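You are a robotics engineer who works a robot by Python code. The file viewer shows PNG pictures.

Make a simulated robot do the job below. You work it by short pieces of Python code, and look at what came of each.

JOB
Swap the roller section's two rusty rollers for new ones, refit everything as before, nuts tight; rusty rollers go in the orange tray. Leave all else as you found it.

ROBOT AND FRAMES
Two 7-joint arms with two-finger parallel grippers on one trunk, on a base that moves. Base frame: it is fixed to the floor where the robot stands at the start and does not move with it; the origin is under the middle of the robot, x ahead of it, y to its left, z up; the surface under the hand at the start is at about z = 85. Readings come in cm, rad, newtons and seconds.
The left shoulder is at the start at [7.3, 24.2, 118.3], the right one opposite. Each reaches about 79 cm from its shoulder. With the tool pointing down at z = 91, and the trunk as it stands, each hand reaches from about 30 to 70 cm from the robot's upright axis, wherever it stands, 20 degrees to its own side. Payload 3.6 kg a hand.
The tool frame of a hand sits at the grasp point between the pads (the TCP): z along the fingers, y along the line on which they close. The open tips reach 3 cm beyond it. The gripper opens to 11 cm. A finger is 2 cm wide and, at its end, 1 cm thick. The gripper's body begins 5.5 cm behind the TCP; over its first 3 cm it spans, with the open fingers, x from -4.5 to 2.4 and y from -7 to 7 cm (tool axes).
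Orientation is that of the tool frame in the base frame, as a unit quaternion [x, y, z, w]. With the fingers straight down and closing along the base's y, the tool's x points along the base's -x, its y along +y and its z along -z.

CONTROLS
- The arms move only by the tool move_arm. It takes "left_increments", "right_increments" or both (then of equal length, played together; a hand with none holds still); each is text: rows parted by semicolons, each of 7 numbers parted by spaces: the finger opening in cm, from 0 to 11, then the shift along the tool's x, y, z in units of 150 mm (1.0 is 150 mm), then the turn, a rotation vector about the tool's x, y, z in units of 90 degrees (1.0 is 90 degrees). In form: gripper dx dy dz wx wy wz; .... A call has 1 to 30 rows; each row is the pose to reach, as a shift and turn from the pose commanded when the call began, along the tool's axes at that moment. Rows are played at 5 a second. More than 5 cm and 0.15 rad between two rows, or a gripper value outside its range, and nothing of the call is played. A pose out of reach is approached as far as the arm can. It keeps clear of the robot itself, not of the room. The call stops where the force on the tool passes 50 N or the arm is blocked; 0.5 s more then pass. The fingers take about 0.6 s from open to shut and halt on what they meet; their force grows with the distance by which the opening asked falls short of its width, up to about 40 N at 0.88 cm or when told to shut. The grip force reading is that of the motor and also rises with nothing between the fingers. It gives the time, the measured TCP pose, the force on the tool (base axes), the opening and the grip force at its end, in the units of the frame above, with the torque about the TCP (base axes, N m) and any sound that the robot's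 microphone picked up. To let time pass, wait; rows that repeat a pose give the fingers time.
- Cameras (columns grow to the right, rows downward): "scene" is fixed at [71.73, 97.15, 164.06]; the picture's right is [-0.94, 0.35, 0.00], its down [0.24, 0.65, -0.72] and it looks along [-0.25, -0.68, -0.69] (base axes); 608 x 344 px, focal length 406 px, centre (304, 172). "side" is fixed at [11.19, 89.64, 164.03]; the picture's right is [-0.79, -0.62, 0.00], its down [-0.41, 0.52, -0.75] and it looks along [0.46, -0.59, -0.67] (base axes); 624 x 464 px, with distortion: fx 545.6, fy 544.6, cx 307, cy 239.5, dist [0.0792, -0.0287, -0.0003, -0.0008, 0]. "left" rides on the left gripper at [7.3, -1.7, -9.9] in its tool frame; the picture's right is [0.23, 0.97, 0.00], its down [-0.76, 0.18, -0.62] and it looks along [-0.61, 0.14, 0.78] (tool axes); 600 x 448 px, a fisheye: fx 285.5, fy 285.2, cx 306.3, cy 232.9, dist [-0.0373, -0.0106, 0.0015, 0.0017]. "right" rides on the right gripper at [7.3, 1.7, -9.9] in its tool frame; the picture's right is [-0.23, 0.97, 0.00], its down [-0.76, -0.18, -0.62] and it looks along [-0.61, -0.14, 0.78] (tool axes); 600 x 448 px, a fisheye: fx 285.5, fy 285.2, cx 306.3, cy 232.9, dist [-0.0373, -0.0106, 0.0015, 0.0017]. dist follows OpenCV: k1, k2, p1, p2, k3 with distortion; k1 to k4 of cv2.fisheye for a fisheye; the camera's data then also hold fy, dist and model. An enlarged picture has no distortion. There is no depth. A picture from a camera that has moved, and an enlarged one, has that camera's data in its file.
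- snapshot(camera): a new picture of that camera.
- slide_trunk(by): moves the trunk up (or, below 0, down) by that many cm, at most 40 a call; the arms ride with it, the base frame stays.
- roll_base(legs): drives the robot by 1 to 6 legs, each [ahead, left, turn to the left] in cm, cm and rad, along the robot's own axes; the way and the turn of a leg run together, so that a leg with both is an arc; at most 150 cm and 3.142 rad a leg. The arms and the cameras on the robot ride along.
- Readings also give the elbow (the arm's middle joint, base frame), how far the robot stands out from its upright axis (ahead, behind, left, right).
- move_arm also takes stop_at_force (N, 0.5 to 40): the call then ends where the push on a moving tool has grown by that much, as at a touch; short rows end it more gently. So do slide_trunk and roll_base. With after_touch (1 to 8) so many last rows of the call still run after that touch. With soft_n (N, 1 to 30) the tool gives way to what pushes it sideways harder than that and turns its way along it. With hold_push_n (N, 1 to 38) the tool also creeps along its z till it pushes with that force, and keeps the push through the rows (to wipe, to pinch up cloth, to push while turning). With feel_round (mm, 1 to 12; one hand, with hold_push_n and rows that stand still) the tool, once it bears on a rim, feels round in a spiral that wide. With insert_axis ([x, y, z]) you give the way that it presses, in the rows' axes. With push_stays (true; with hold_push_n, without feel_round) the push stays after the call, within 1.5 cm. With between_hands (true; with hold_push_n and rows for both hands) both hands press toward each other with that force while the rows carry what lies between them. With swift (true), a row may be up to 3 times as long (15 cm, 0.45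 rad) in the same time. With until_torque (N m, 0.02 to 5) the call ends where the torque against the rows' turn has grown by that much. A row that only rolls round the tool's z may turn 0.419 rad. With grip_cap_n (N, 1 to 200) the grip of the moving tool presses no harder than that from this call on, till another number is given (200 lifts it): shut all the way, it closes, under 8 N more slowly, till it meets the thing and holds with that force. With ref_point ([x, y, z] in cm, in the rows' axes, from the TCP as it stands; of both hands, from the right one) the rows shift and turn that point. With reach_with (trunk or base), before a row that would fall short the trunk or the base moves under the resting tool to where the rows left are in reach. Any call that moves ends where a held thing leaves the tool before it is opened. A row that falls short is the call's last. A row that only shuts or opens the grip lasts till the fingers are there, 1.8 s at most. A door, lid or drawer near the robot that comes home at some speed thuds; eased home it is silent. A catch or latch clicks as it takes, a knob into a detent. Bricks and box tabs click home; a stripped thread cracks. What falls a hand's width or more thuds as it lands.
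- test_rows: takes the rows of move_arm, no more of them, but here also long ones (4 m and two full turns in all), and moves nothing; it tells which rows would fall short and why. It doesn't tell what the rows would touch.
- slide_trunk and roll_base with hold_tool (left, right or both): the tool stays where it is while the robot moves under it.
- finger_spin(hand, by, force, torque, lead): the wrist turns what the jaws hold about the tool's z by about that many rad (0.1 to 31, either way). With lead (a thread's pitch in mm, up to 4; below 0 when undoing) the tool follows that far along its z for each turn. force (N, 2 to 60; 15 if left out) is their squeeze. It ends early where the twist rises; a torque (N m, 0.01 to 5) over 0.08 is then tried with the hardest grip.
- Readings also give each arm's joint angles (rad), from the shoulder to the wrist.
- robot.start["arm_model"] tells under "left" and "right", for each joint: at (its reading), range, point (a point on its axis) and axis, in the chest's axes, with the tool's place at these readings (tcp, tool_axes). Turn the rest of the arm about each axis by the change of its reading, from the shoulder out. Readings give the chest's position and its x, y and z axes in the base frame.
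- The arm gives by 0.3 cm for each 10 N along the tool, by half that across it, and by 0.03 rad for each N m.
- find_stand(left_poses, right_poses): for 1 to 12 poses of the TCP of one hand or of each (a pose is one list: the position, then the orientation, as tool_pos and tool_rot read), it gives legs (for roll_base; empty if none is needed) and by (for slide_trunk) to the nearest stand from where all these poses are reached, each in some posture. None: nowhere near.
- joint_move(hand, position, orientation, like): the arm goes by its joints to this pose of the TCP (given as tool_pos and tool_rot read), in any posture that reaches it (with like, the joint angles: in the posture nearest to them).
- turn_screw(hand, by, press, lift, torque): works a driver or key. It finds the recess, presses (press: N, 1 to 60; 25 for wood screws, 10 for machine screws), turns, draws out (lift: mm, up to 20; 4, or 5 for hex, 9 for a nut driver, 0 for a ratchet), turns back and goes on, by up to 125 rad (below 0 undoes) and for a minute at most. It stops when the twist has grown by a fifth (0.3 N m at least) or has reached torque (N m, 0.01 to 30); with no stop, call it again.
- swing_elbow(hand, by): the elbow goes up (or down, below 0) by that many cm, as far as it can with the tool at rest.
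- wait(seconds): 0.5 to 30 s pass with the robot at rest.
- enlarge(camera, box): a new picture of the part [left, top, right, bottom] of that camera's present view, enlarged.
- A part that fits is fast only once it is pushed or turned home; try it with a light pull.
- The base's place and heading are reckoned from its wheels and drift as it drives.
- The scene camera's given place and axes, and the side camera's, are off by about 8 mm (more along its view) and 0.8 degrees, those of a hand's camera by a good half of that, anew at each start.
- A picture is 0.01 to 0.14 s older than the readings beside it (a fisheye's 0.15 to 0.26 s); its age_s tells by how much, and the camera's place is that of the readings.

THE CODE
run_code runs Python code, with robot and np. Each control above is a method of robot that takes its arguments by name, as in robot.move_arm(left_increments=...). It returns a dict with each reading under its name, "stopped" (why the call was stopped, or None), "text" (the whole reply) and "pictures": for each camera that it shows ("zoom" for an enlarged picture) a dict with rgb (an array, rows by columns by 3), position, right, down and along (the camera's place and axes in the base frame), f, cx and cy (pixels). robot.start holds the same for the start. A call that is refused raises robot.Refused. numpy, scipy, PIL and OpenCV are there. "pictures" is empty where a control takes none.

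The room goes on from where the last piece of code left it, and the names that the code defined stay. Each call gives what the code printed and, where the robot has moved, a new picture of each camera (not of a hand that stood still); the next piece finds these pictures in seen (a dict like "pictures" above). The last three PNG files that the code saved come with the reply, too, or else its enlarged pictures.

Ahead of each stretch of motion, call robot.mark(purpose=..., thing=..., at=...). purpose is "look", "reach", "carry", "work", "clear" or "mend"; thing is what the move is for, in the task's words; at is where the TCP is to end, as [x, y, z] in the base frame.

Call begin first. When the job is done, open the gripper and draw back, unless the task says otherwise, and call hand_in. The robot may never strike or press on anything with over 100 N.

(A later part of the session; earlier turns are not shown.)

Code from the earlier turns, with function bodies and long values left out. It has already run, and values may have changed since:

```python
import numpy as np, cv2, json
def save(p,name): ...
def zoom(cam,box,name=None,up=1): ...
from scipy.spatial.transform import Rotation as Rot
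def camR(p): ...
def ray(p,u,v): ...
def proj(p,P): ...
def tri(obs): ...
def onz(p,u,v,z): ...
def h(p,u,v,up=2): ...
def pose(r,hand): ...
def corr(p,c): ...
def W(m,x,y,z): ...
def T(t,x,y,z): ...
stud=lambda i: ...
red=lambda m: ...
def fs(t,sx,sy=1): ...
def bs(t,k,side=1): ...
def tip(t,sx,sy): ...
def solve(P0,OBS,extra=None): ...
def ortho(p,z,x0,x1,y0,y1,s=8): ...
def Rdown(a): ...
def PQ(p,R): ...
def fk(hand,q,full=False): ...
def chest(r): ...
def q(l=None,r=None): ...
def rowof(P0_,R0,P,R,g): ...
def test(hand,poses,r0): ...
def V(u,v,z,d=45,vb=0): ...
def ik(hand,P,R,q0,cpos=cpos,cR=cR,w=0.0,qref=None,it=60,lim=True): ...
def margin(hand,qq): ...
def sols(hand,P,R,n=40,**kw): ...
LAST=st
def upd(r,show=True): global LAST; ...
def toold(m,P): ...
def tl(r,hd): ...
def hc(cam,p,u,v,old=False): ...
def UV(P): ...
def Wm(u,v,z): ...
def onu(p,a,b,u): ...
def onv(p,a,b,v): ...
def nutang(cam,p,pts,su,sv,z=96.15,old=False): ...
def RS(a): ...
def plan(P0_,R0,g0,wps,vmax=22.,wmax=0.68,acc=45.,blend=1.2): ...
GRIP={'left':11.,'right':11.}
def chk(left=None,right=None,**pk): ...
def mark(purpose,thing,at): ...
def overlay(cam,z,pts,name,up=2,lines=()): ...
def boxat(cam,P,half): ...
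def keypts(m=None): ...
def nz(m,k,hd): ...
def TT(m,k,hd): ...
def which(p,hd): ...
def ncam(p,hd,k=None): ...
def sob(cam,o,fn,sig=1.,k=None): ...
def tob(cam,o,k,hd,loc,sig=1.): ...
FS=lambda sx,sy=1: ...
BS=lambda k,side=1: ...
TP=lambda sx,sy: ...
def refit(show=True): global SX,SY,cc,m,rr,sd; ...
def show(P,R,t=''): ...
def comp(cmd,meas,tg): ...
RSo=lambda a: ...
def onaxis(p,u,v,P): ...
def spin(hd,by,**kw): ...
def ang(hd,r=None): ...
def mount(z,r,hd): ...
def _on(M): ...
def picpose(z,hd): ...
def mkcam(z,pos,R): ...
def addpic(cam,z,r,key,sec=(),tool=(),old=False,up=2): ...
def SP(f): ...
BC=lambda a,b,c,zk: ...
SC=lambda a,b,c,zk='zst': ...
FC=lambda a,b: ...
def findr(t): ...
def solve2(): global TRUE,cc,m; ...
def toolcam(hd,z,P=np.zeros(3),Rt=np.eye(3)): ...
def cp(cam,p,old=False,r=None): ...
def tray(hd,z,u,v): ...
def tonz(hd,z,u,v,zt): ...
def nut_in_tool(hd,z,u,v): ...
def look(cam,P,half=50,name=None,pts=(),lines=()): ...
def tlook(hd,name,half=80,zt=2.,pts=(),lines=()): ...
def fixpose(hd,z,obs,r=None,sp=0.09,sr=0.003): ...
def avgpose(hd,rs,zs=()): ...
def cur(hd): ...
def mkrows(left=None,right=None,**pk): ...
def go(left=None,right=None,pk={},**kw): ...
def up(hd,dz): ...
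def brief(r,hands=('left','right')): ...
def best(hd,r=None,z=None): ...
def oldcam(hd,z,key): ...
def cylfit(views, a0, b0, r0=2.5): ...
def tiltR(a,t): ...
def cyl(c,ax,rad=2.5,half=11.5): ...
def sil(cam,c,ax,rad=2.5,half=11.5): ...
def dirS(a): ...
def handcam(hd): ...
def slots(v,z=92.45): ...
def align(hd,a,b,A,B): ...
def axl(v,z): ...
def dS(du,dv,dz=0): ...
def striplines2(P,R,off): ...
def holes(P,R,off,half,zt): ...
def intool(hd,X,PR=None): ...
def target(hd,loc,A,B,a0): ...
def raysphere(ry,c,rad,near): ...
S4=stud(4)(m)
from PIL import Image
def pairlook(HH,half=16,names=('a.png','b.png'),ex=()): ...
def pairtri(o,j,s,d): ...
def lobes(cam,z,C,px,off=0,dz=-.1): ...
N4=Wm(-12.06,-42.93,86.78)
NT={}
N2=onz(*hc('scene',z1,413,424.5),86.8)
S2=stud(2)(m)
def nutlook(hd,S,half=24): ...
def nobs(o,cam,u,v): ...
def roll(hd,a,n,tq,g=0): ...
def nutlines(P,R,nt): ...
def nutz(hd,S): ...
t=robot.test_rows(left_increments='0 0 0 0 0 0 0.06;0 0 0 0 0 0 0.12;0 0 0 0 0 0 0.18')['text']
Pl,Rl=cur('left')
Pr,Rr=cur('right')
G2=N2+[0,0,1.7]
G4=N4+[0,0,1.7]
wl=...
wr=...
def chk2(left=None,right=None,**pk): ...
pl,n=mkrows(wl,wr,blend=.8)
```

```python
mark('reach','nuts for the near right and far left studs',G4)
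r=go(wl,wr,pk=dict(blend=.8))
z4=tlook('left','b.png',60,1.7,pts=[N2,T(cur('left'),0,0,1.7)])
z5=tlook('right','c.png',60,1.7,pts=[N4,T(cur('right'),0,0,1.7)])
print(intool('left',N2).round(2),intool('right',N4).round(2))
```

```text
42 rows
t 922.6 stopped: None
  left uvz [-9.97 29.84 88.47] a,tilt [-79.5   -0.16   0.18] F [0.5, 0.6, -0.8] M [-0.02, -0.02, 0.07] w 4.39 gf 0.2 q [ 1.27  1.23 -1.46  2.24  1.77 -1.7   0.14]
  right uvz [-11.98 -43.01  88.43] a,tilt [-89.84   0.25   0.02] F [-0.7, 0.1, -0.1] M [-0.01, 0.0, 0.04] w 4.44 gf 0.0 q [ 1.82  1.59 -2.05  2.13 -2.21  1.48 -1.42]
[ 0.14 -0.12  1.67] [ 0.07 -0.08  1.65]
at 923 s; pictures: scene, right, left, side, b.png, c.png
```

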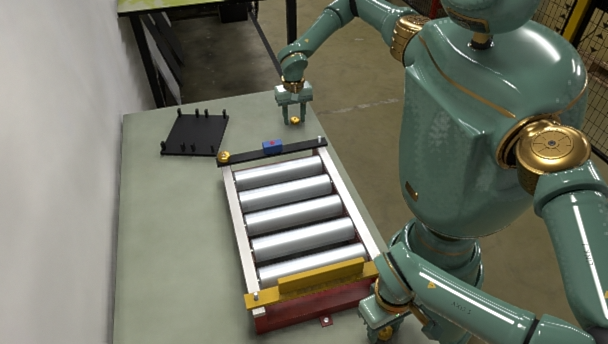

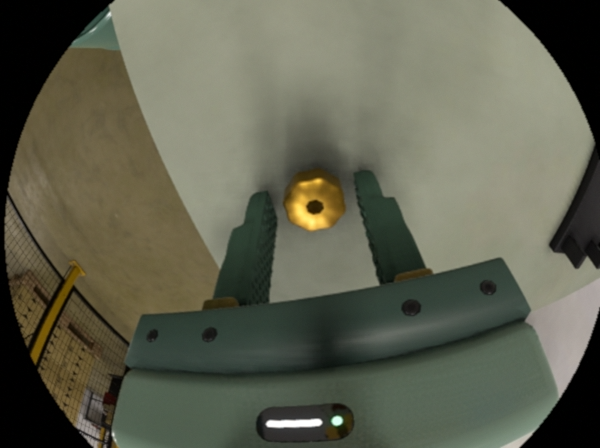

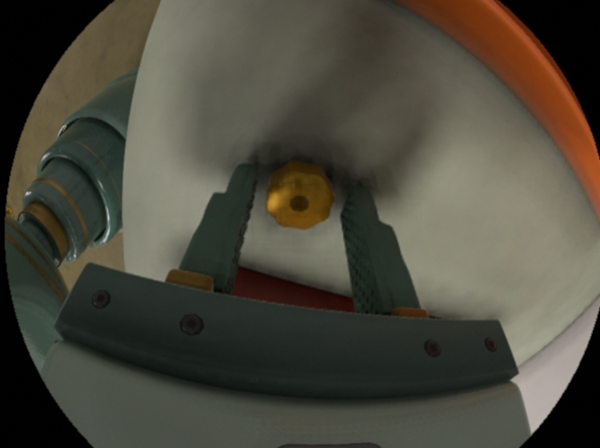

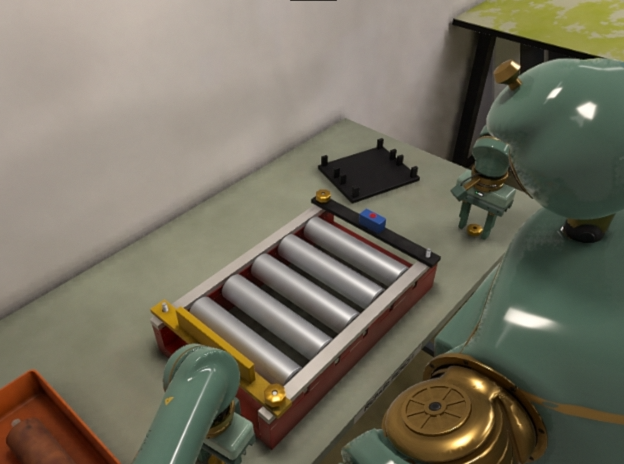

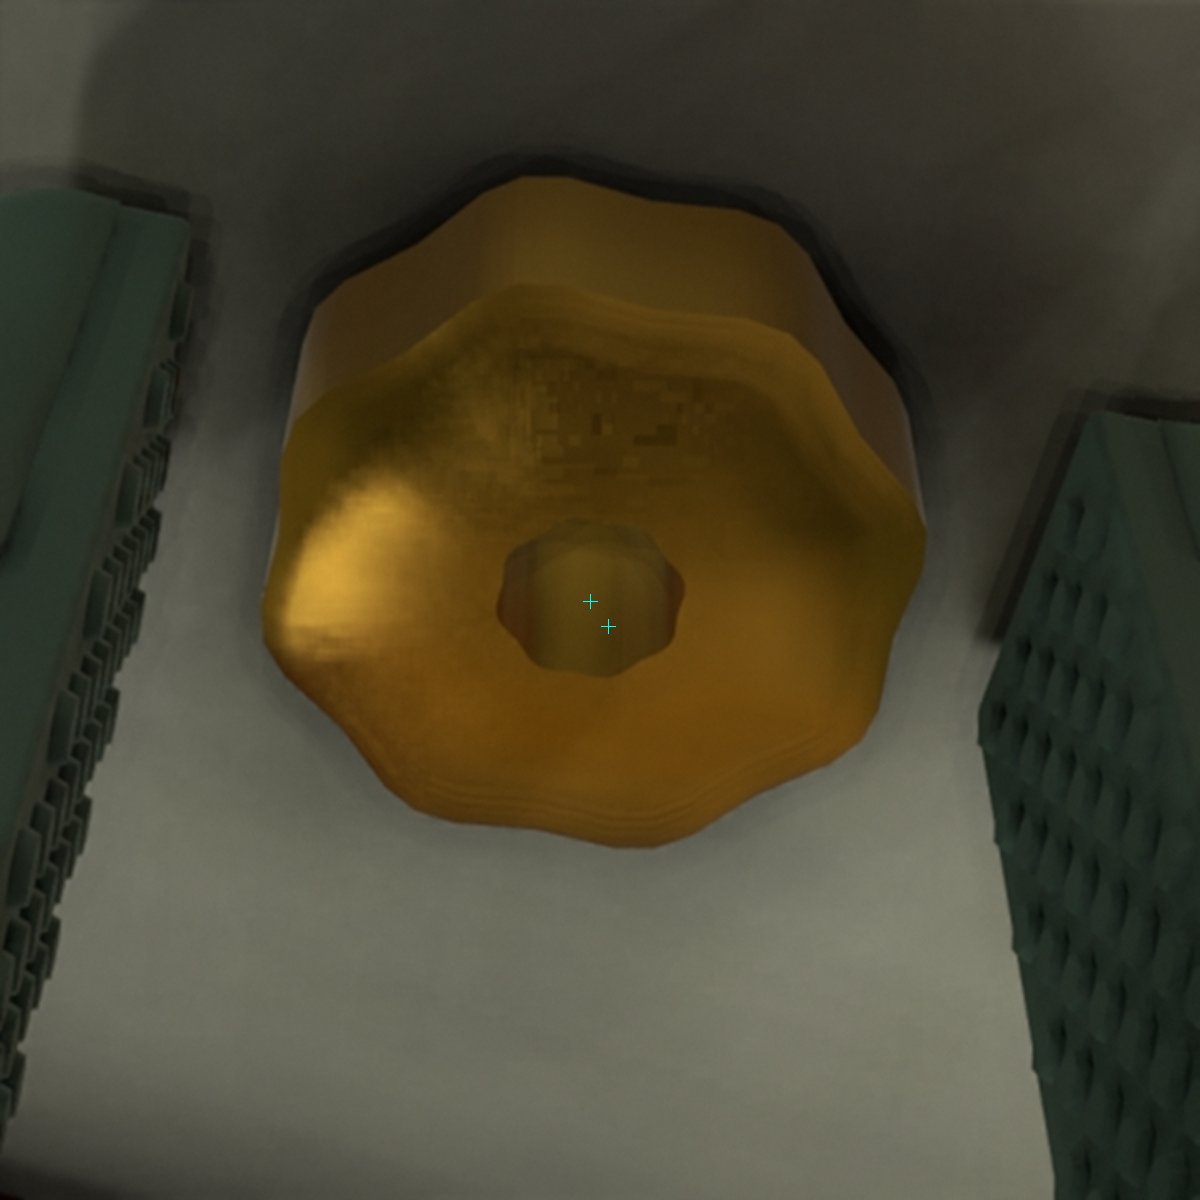

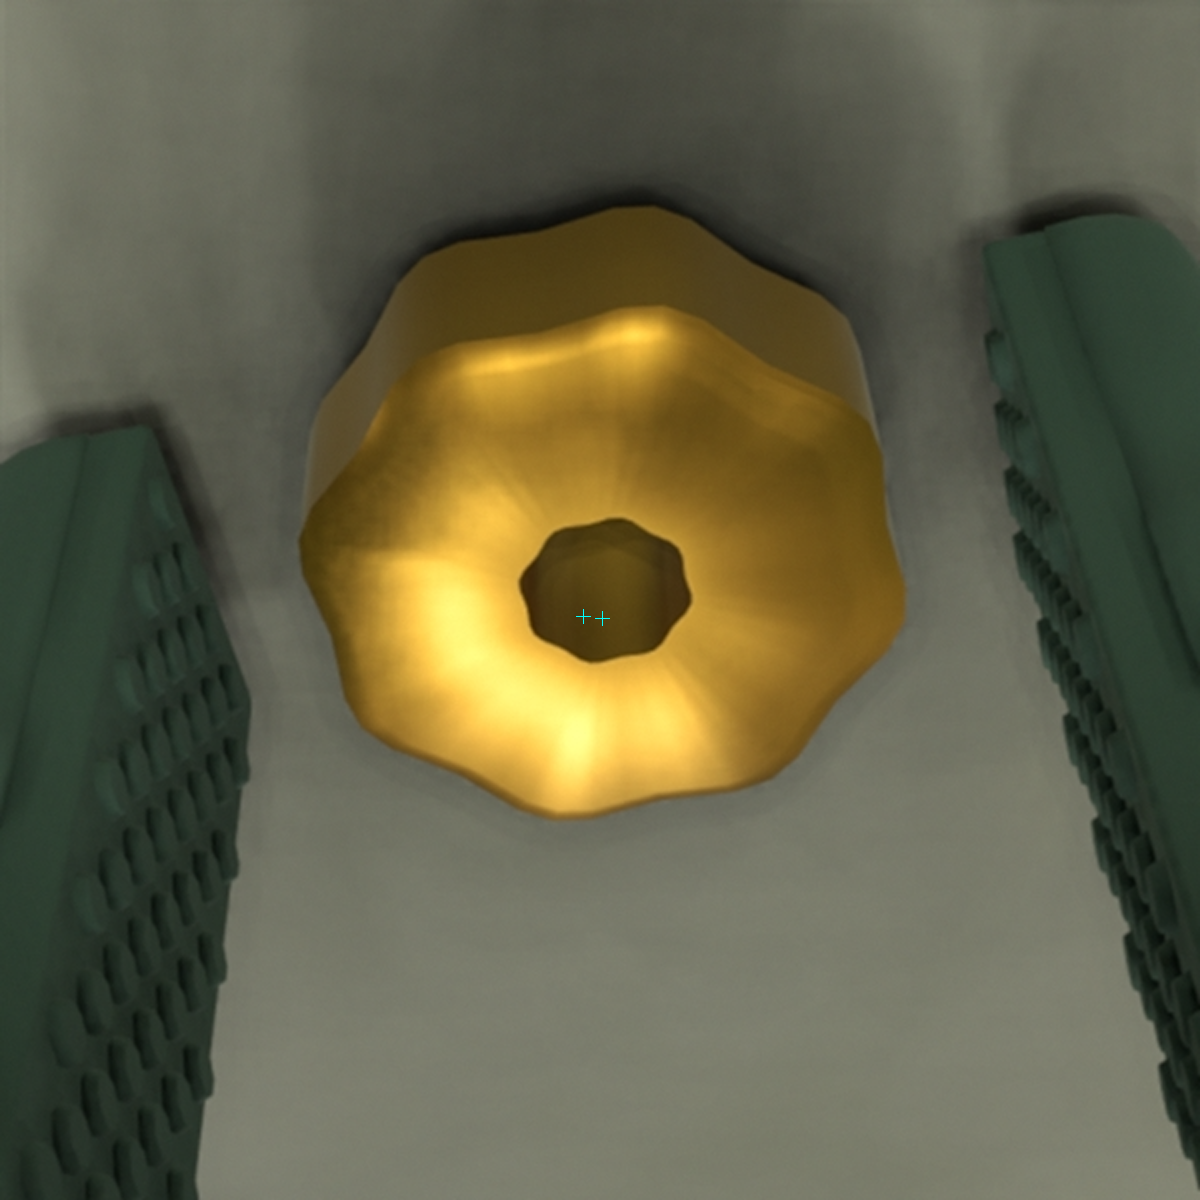

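```python
dl=tonz('left',z4,591,598,1.68); dr=tonz('right',z5,605.5,590,1.68); print(dl.round(2),dr.round(2))
r=go([dict(p=T(cur('left'),.8*dl[0],.8*dl[1],.18),R=RS(-78.5),g=3.5,v=.8,hold=1),dict(g=0,hold=2)],[dict(p=T(cur('right'),.7*dr[0],.7*dr[1],.15),R=RS(-90),g=3.5,v=.8,hold=1),dict(g=0,hold=2)])
z4=tlook('left','b.png',60,1.5,pts=[T(cur('left'),0,0,1.5)])
z5=tlook('right','c.png',60,1.5,pts=[T(cur('right'),0,0,1.5)])
```

```text
[ 0.15 -0.12  1.68] [0.18 0.06 1.68]
7 rows
t 924.4 stopped: None
  left uvz [-9.97 29.94 88.2 ] a,tilt [-78.43  -0.13   0.22] F [-0.3, -0.38, -0.61] M [-0.03, -0.02, 0.03] w 2.79 gf 40.0 q [ 1.26  1.23 -1.46  2.23  1.76 -1.69  0.15]
  right uvz [-11.82 -42.76  88.24] a,tilt [-90.36  -0.22  -0.31] F [-0.04, 0.01, 0.06] M [0.02, -0.01, 0.0] w 2.79 gf 39.6 q [ 1.81  1.57 -2.05  2.13 -2.21  1.48 -1.39]
at 924 s; pictures: scene, right, left, side, b.png, c.png
```

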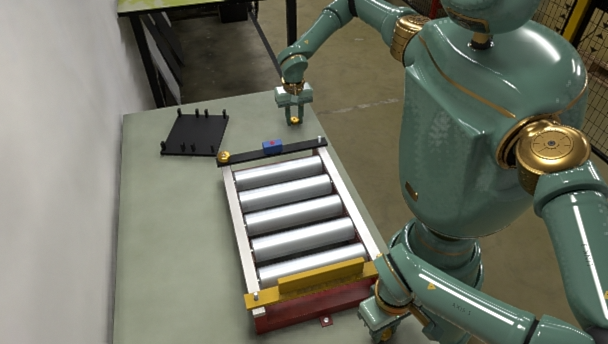

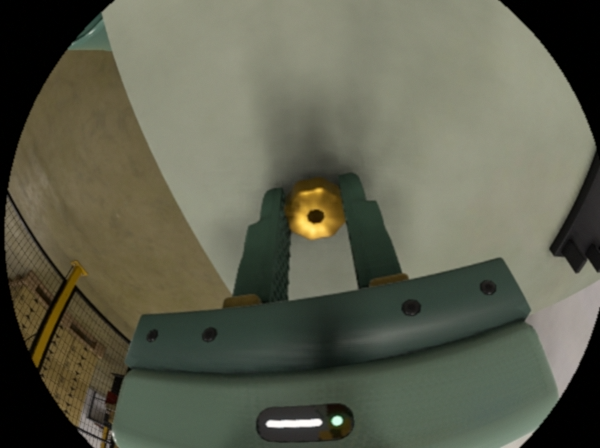

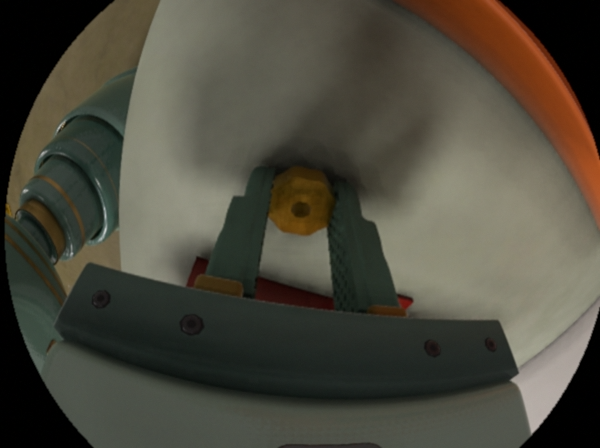

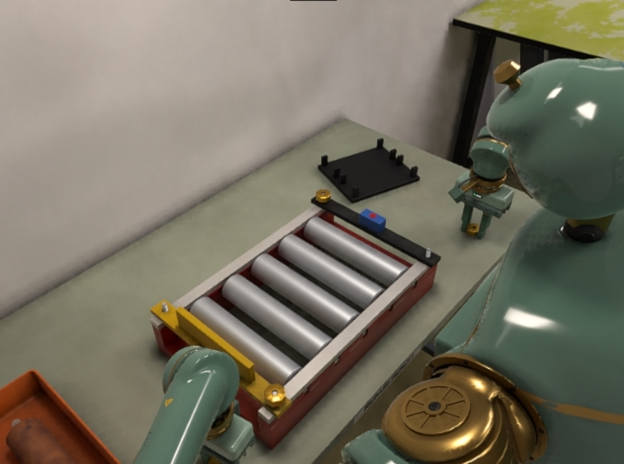

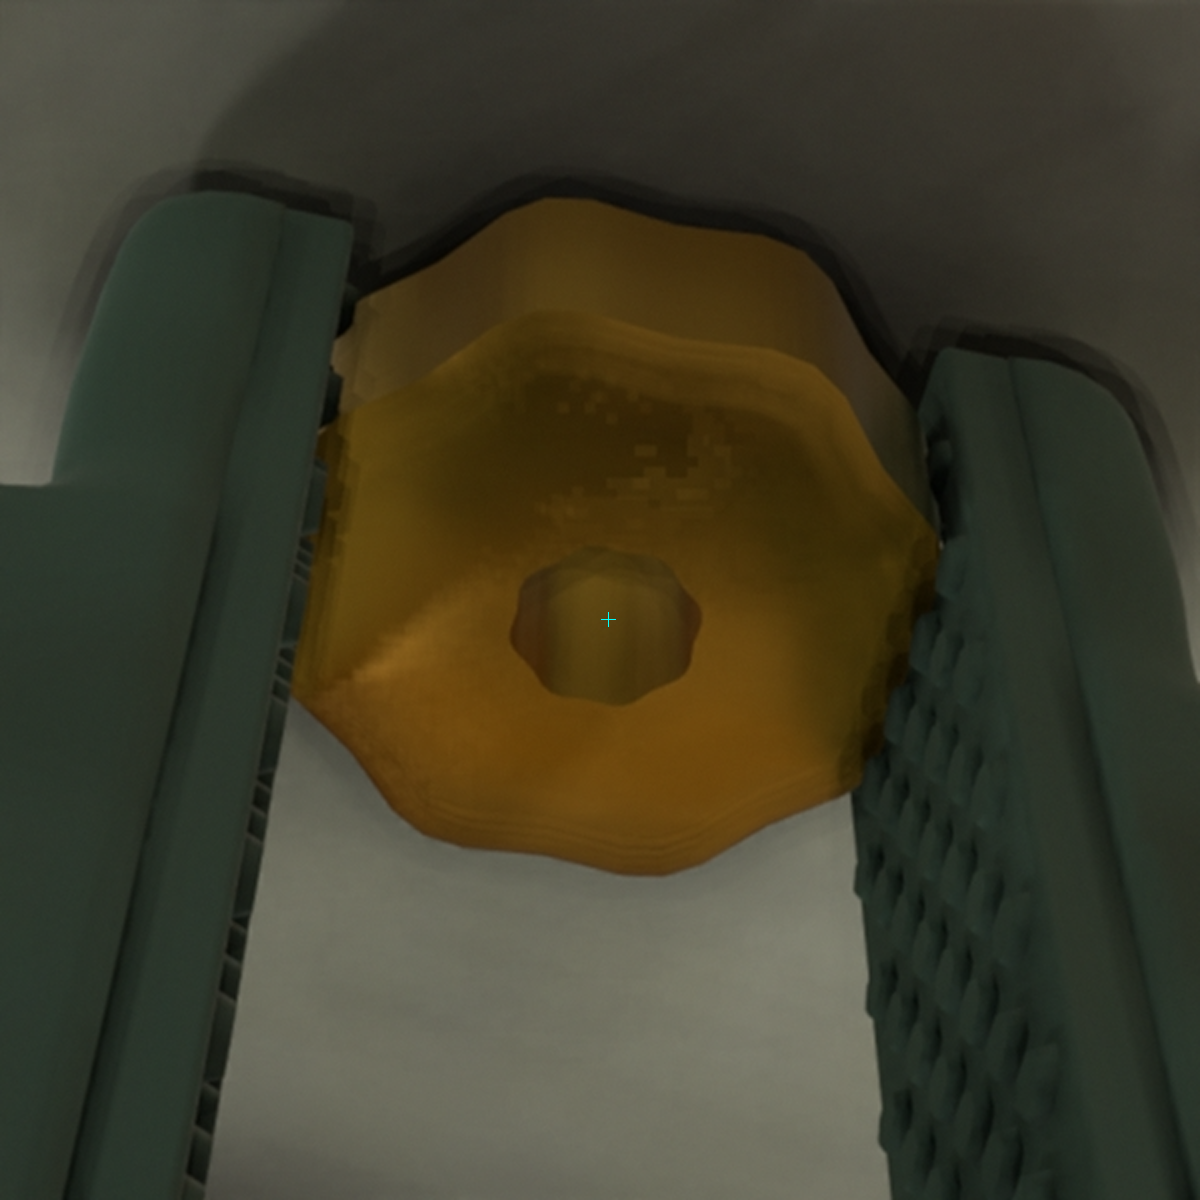

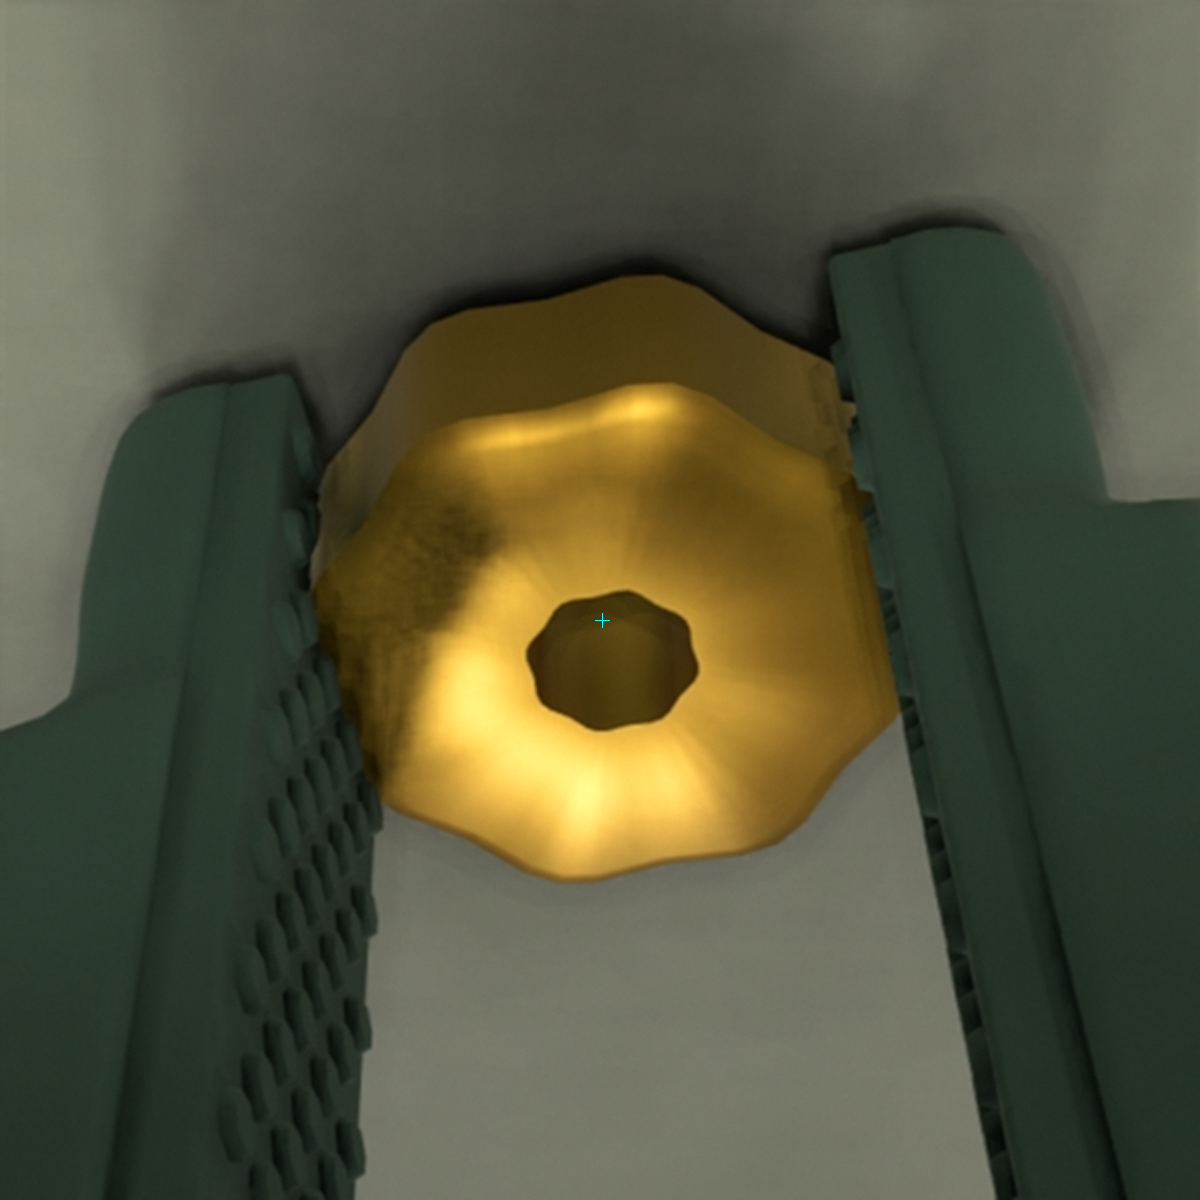

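```python
NT['left']=tonz('left',z4,606,626.5,1.42); NT['right']=tonz('right',z5,613,660.5,1.47); print({k:v.round(2) for k,v in NT.items()})
Pl,Rl=cur('left'); Pr,Rr=cur('right')
RtL=RS(-90); PtL=np.r_[S2[:2],96.24+.6+1.8]-RtL@NT['left']
RtR=RS(-90); PtR=np.r_[S4[:2],96.24+.6+1.8]-RtR@NT['right']
wl=[dict(p=Pl+[0,0,3],v=8),dict(p=Pl+dS(2,0,11)),dict(p=Wm(8,26.5,102.3)),dict(p=PtL+[0,0,2.2],R=RtL),dict(p=PtL,v=3)]
wr=[dict(p=Pr+[0,0,3],v=8),dict(p=Pr+dS(0,5,13)),dict(p=PtR+[0,0,2],R=RtR),dict(p=PtR,v=3)]
chk2(wl,wr,blend=.8)
mark('carry','nuts for the near right and far left studs',PtR)
r=go(wl,wr,pk=dict(blend=.8))
oR=nutlook('right',S4); import shutil; shutil.copy('a.png','r.png'); oL=nutlook('left',S2,28)
Image.open('r.png').save('c.png')
```

```text
{'right': array([-0.24,  0.01,  1.47]), 'left': array([ 0.01, -0.01,  1.42])}
15 rows: every row is in reach
15 rows
t 927.8 stopped: None
  left uvz [ 13.04  20.57 100.04] a,tilt [-89.57   0.08  -0.27] F [-0.4, 0.3, 1.0] M [-0.04, 0.0, -0.01] w 2.79 gf 40.0 q [ 1.6   0.5  -1.33  1.23  2.14 -2.12 -0.14]
  right uvz [-13.2  -20.4  100.24] a,tilt [-89.98  -0.04   0.4 ] F [-0.4, -0.3, -0.6] M [-0.01, 0.01, -0.02] w 2.79 gf 39.8 q [ 1.96  0.98 -1.79  2.46 -2.05  1.75 -0.64]
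nut top by pose [-13.18 -20.65  98.77] stud [-12.89 -20.5   96.24]
nut top by pose [13.03 20.59 98.62] stud [12.89 20.5  96.24]
at 928 s; pictures: scene, right, left, side, a.png, b.png, c.png
```

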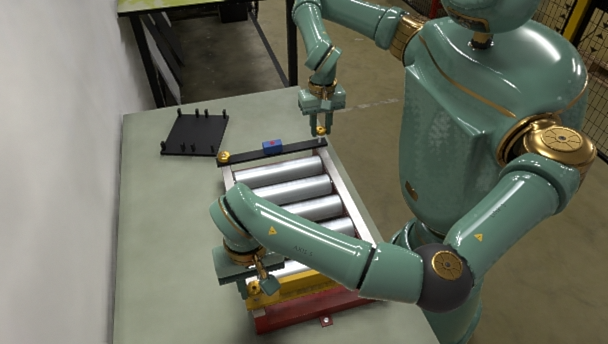

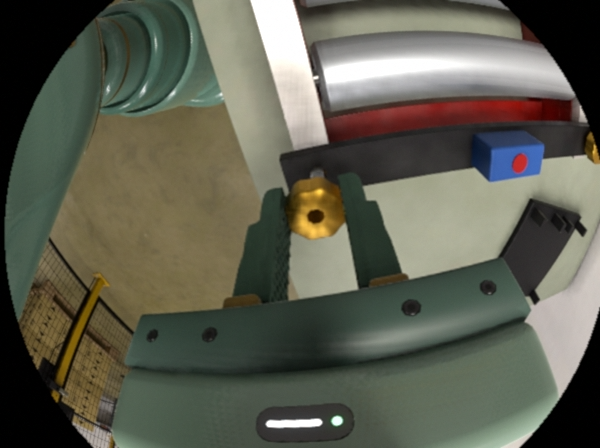

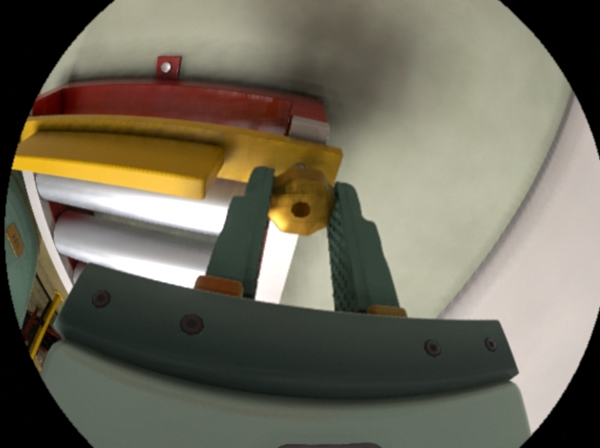

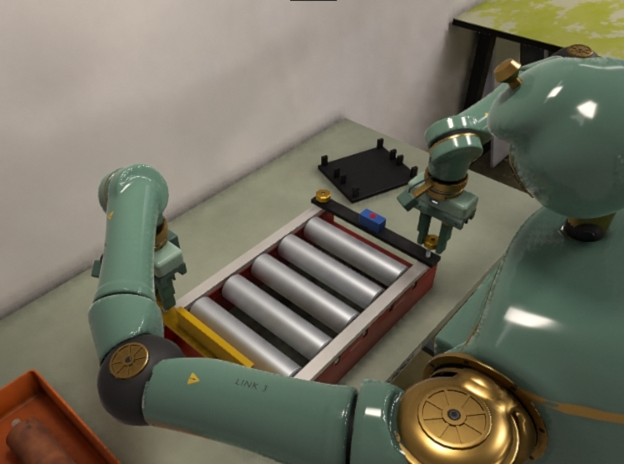

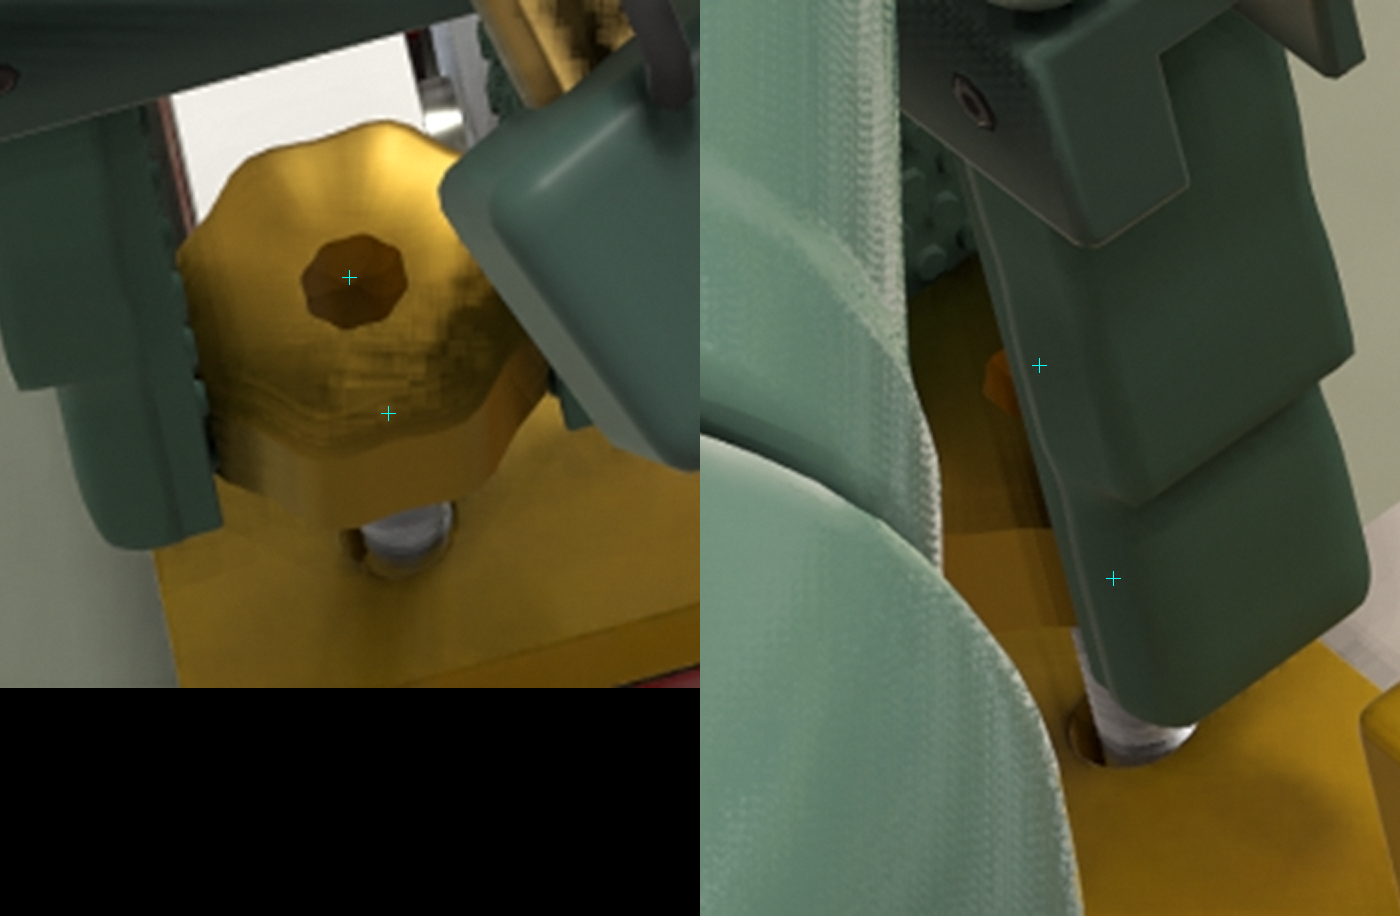

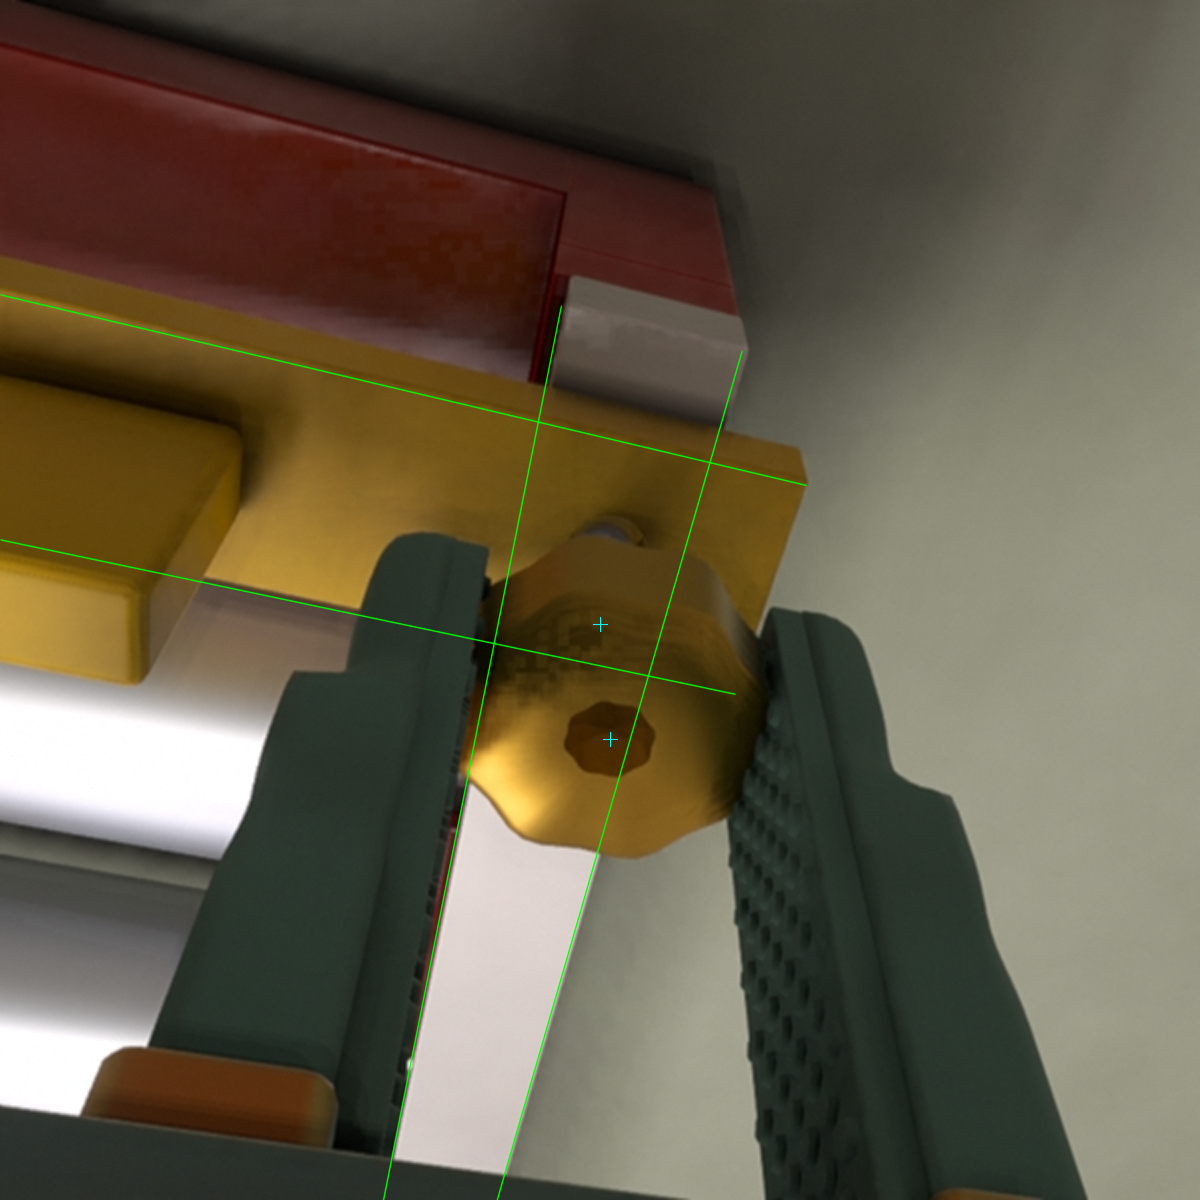

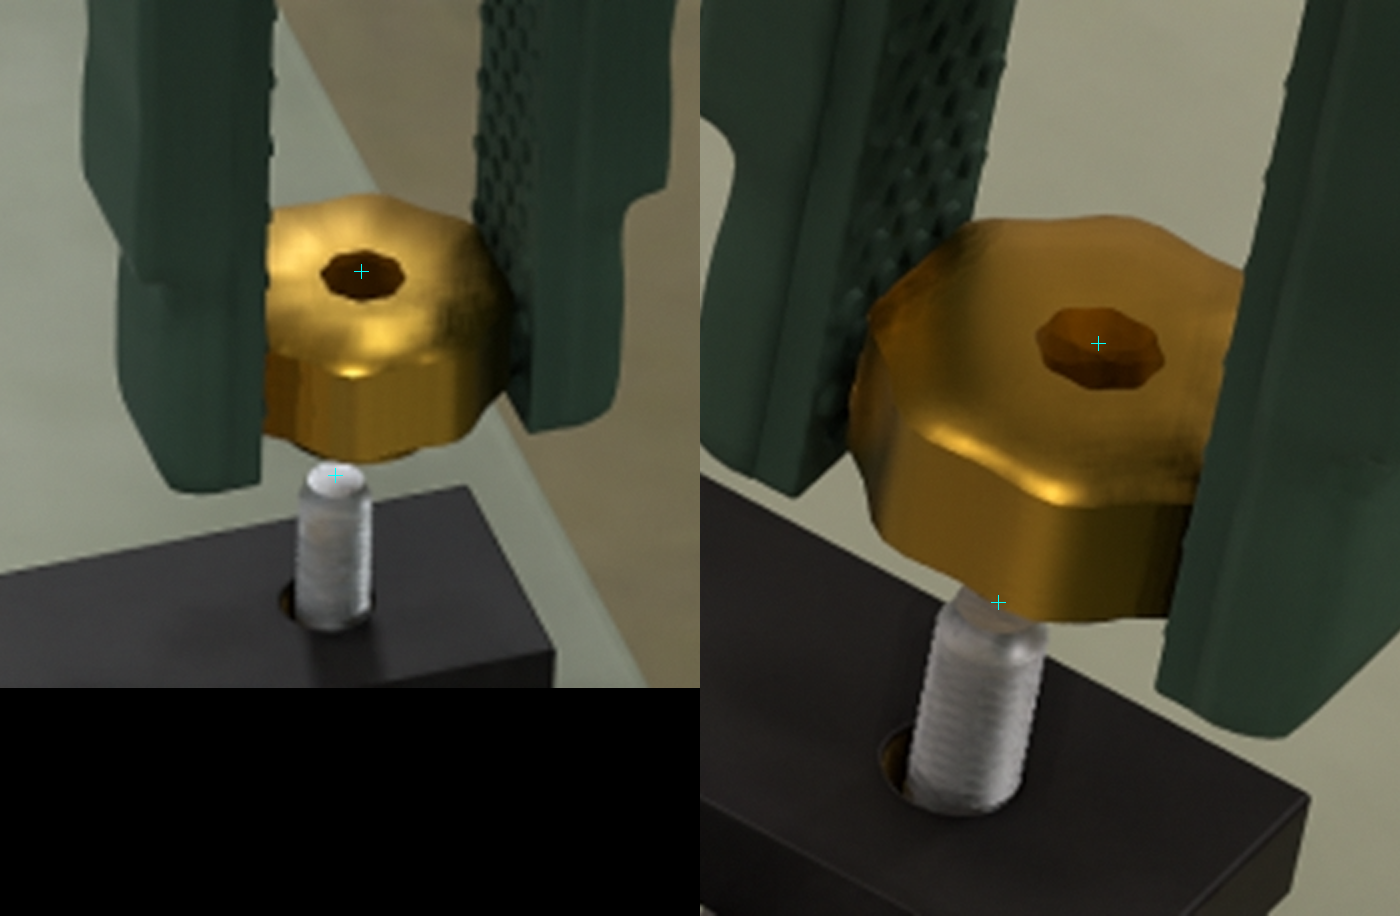

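```python
XR,e=tri([nobs(oR,'scene',362.5,275),nobs(oR,'side',1100.5,349)]); print(UV(XR).round(2),e)
XL=onz(*nobs(oL,'scene',355,281),98.6); print(UV(XL).round(2), UV(tri([nobs(oL,'scene',355,281),nobs(oL,'side',1038,376)])[0]).round(2))
dR=S4+dS(0,.03,0)-XR; dR[2]=0; dL=S2-XL; dL[2]=0
r=go([dict(p=cur('left')[0]+.85*dL+[0,0,-.3],v=.7)],[dict(p=cur('right')[0]+.8*dR+[0,0,-.42],R=RS(-90),v=.7)])
oR=nutlook('right',S4); shutil.copy('a.png','r.png'); oL=nutlook('left',S2,28)
Image.open('r.png').save('c.png')
```

```text
[-13.2  -20.65  98.72] [0.01, 0.01]
[12.99 20.63 98.6 ] [12.98 20.63 98.58]
4 rows
t 928.8 stopped: None
  left uvz [12.93 20.43 99.7 ] a,tilt [-89.55   0.06  -0.35] F [0.2, 0.3, -1.8] M [0.0, -0.04, 0.0] w 2.79 gf 39.8 q [ 1.59  0.5  -1.33  1.23  2.13 -2.11 -0.14]
  right uvz [-13.   -20.18  99.76] a,tilt [-90.07   0.19  -0.17] F [0.7, -0.2, -1.1] M [-0.01, -0.03, 0.0] w 2.79 gf 40.0 q [ 1.94  0.97 -1.79  2.44 -2.05  1.74 -0.64]
nut top by pose [-13.   -20.42  98.28] stud [-12.89 -20.5   96.24]
nut top by pose [12.91 20.44 98.28] stud [12.89 20.5  96.24]
at 929 s; pictures: scene, right, left, side, a.png, b.png, c.png
```

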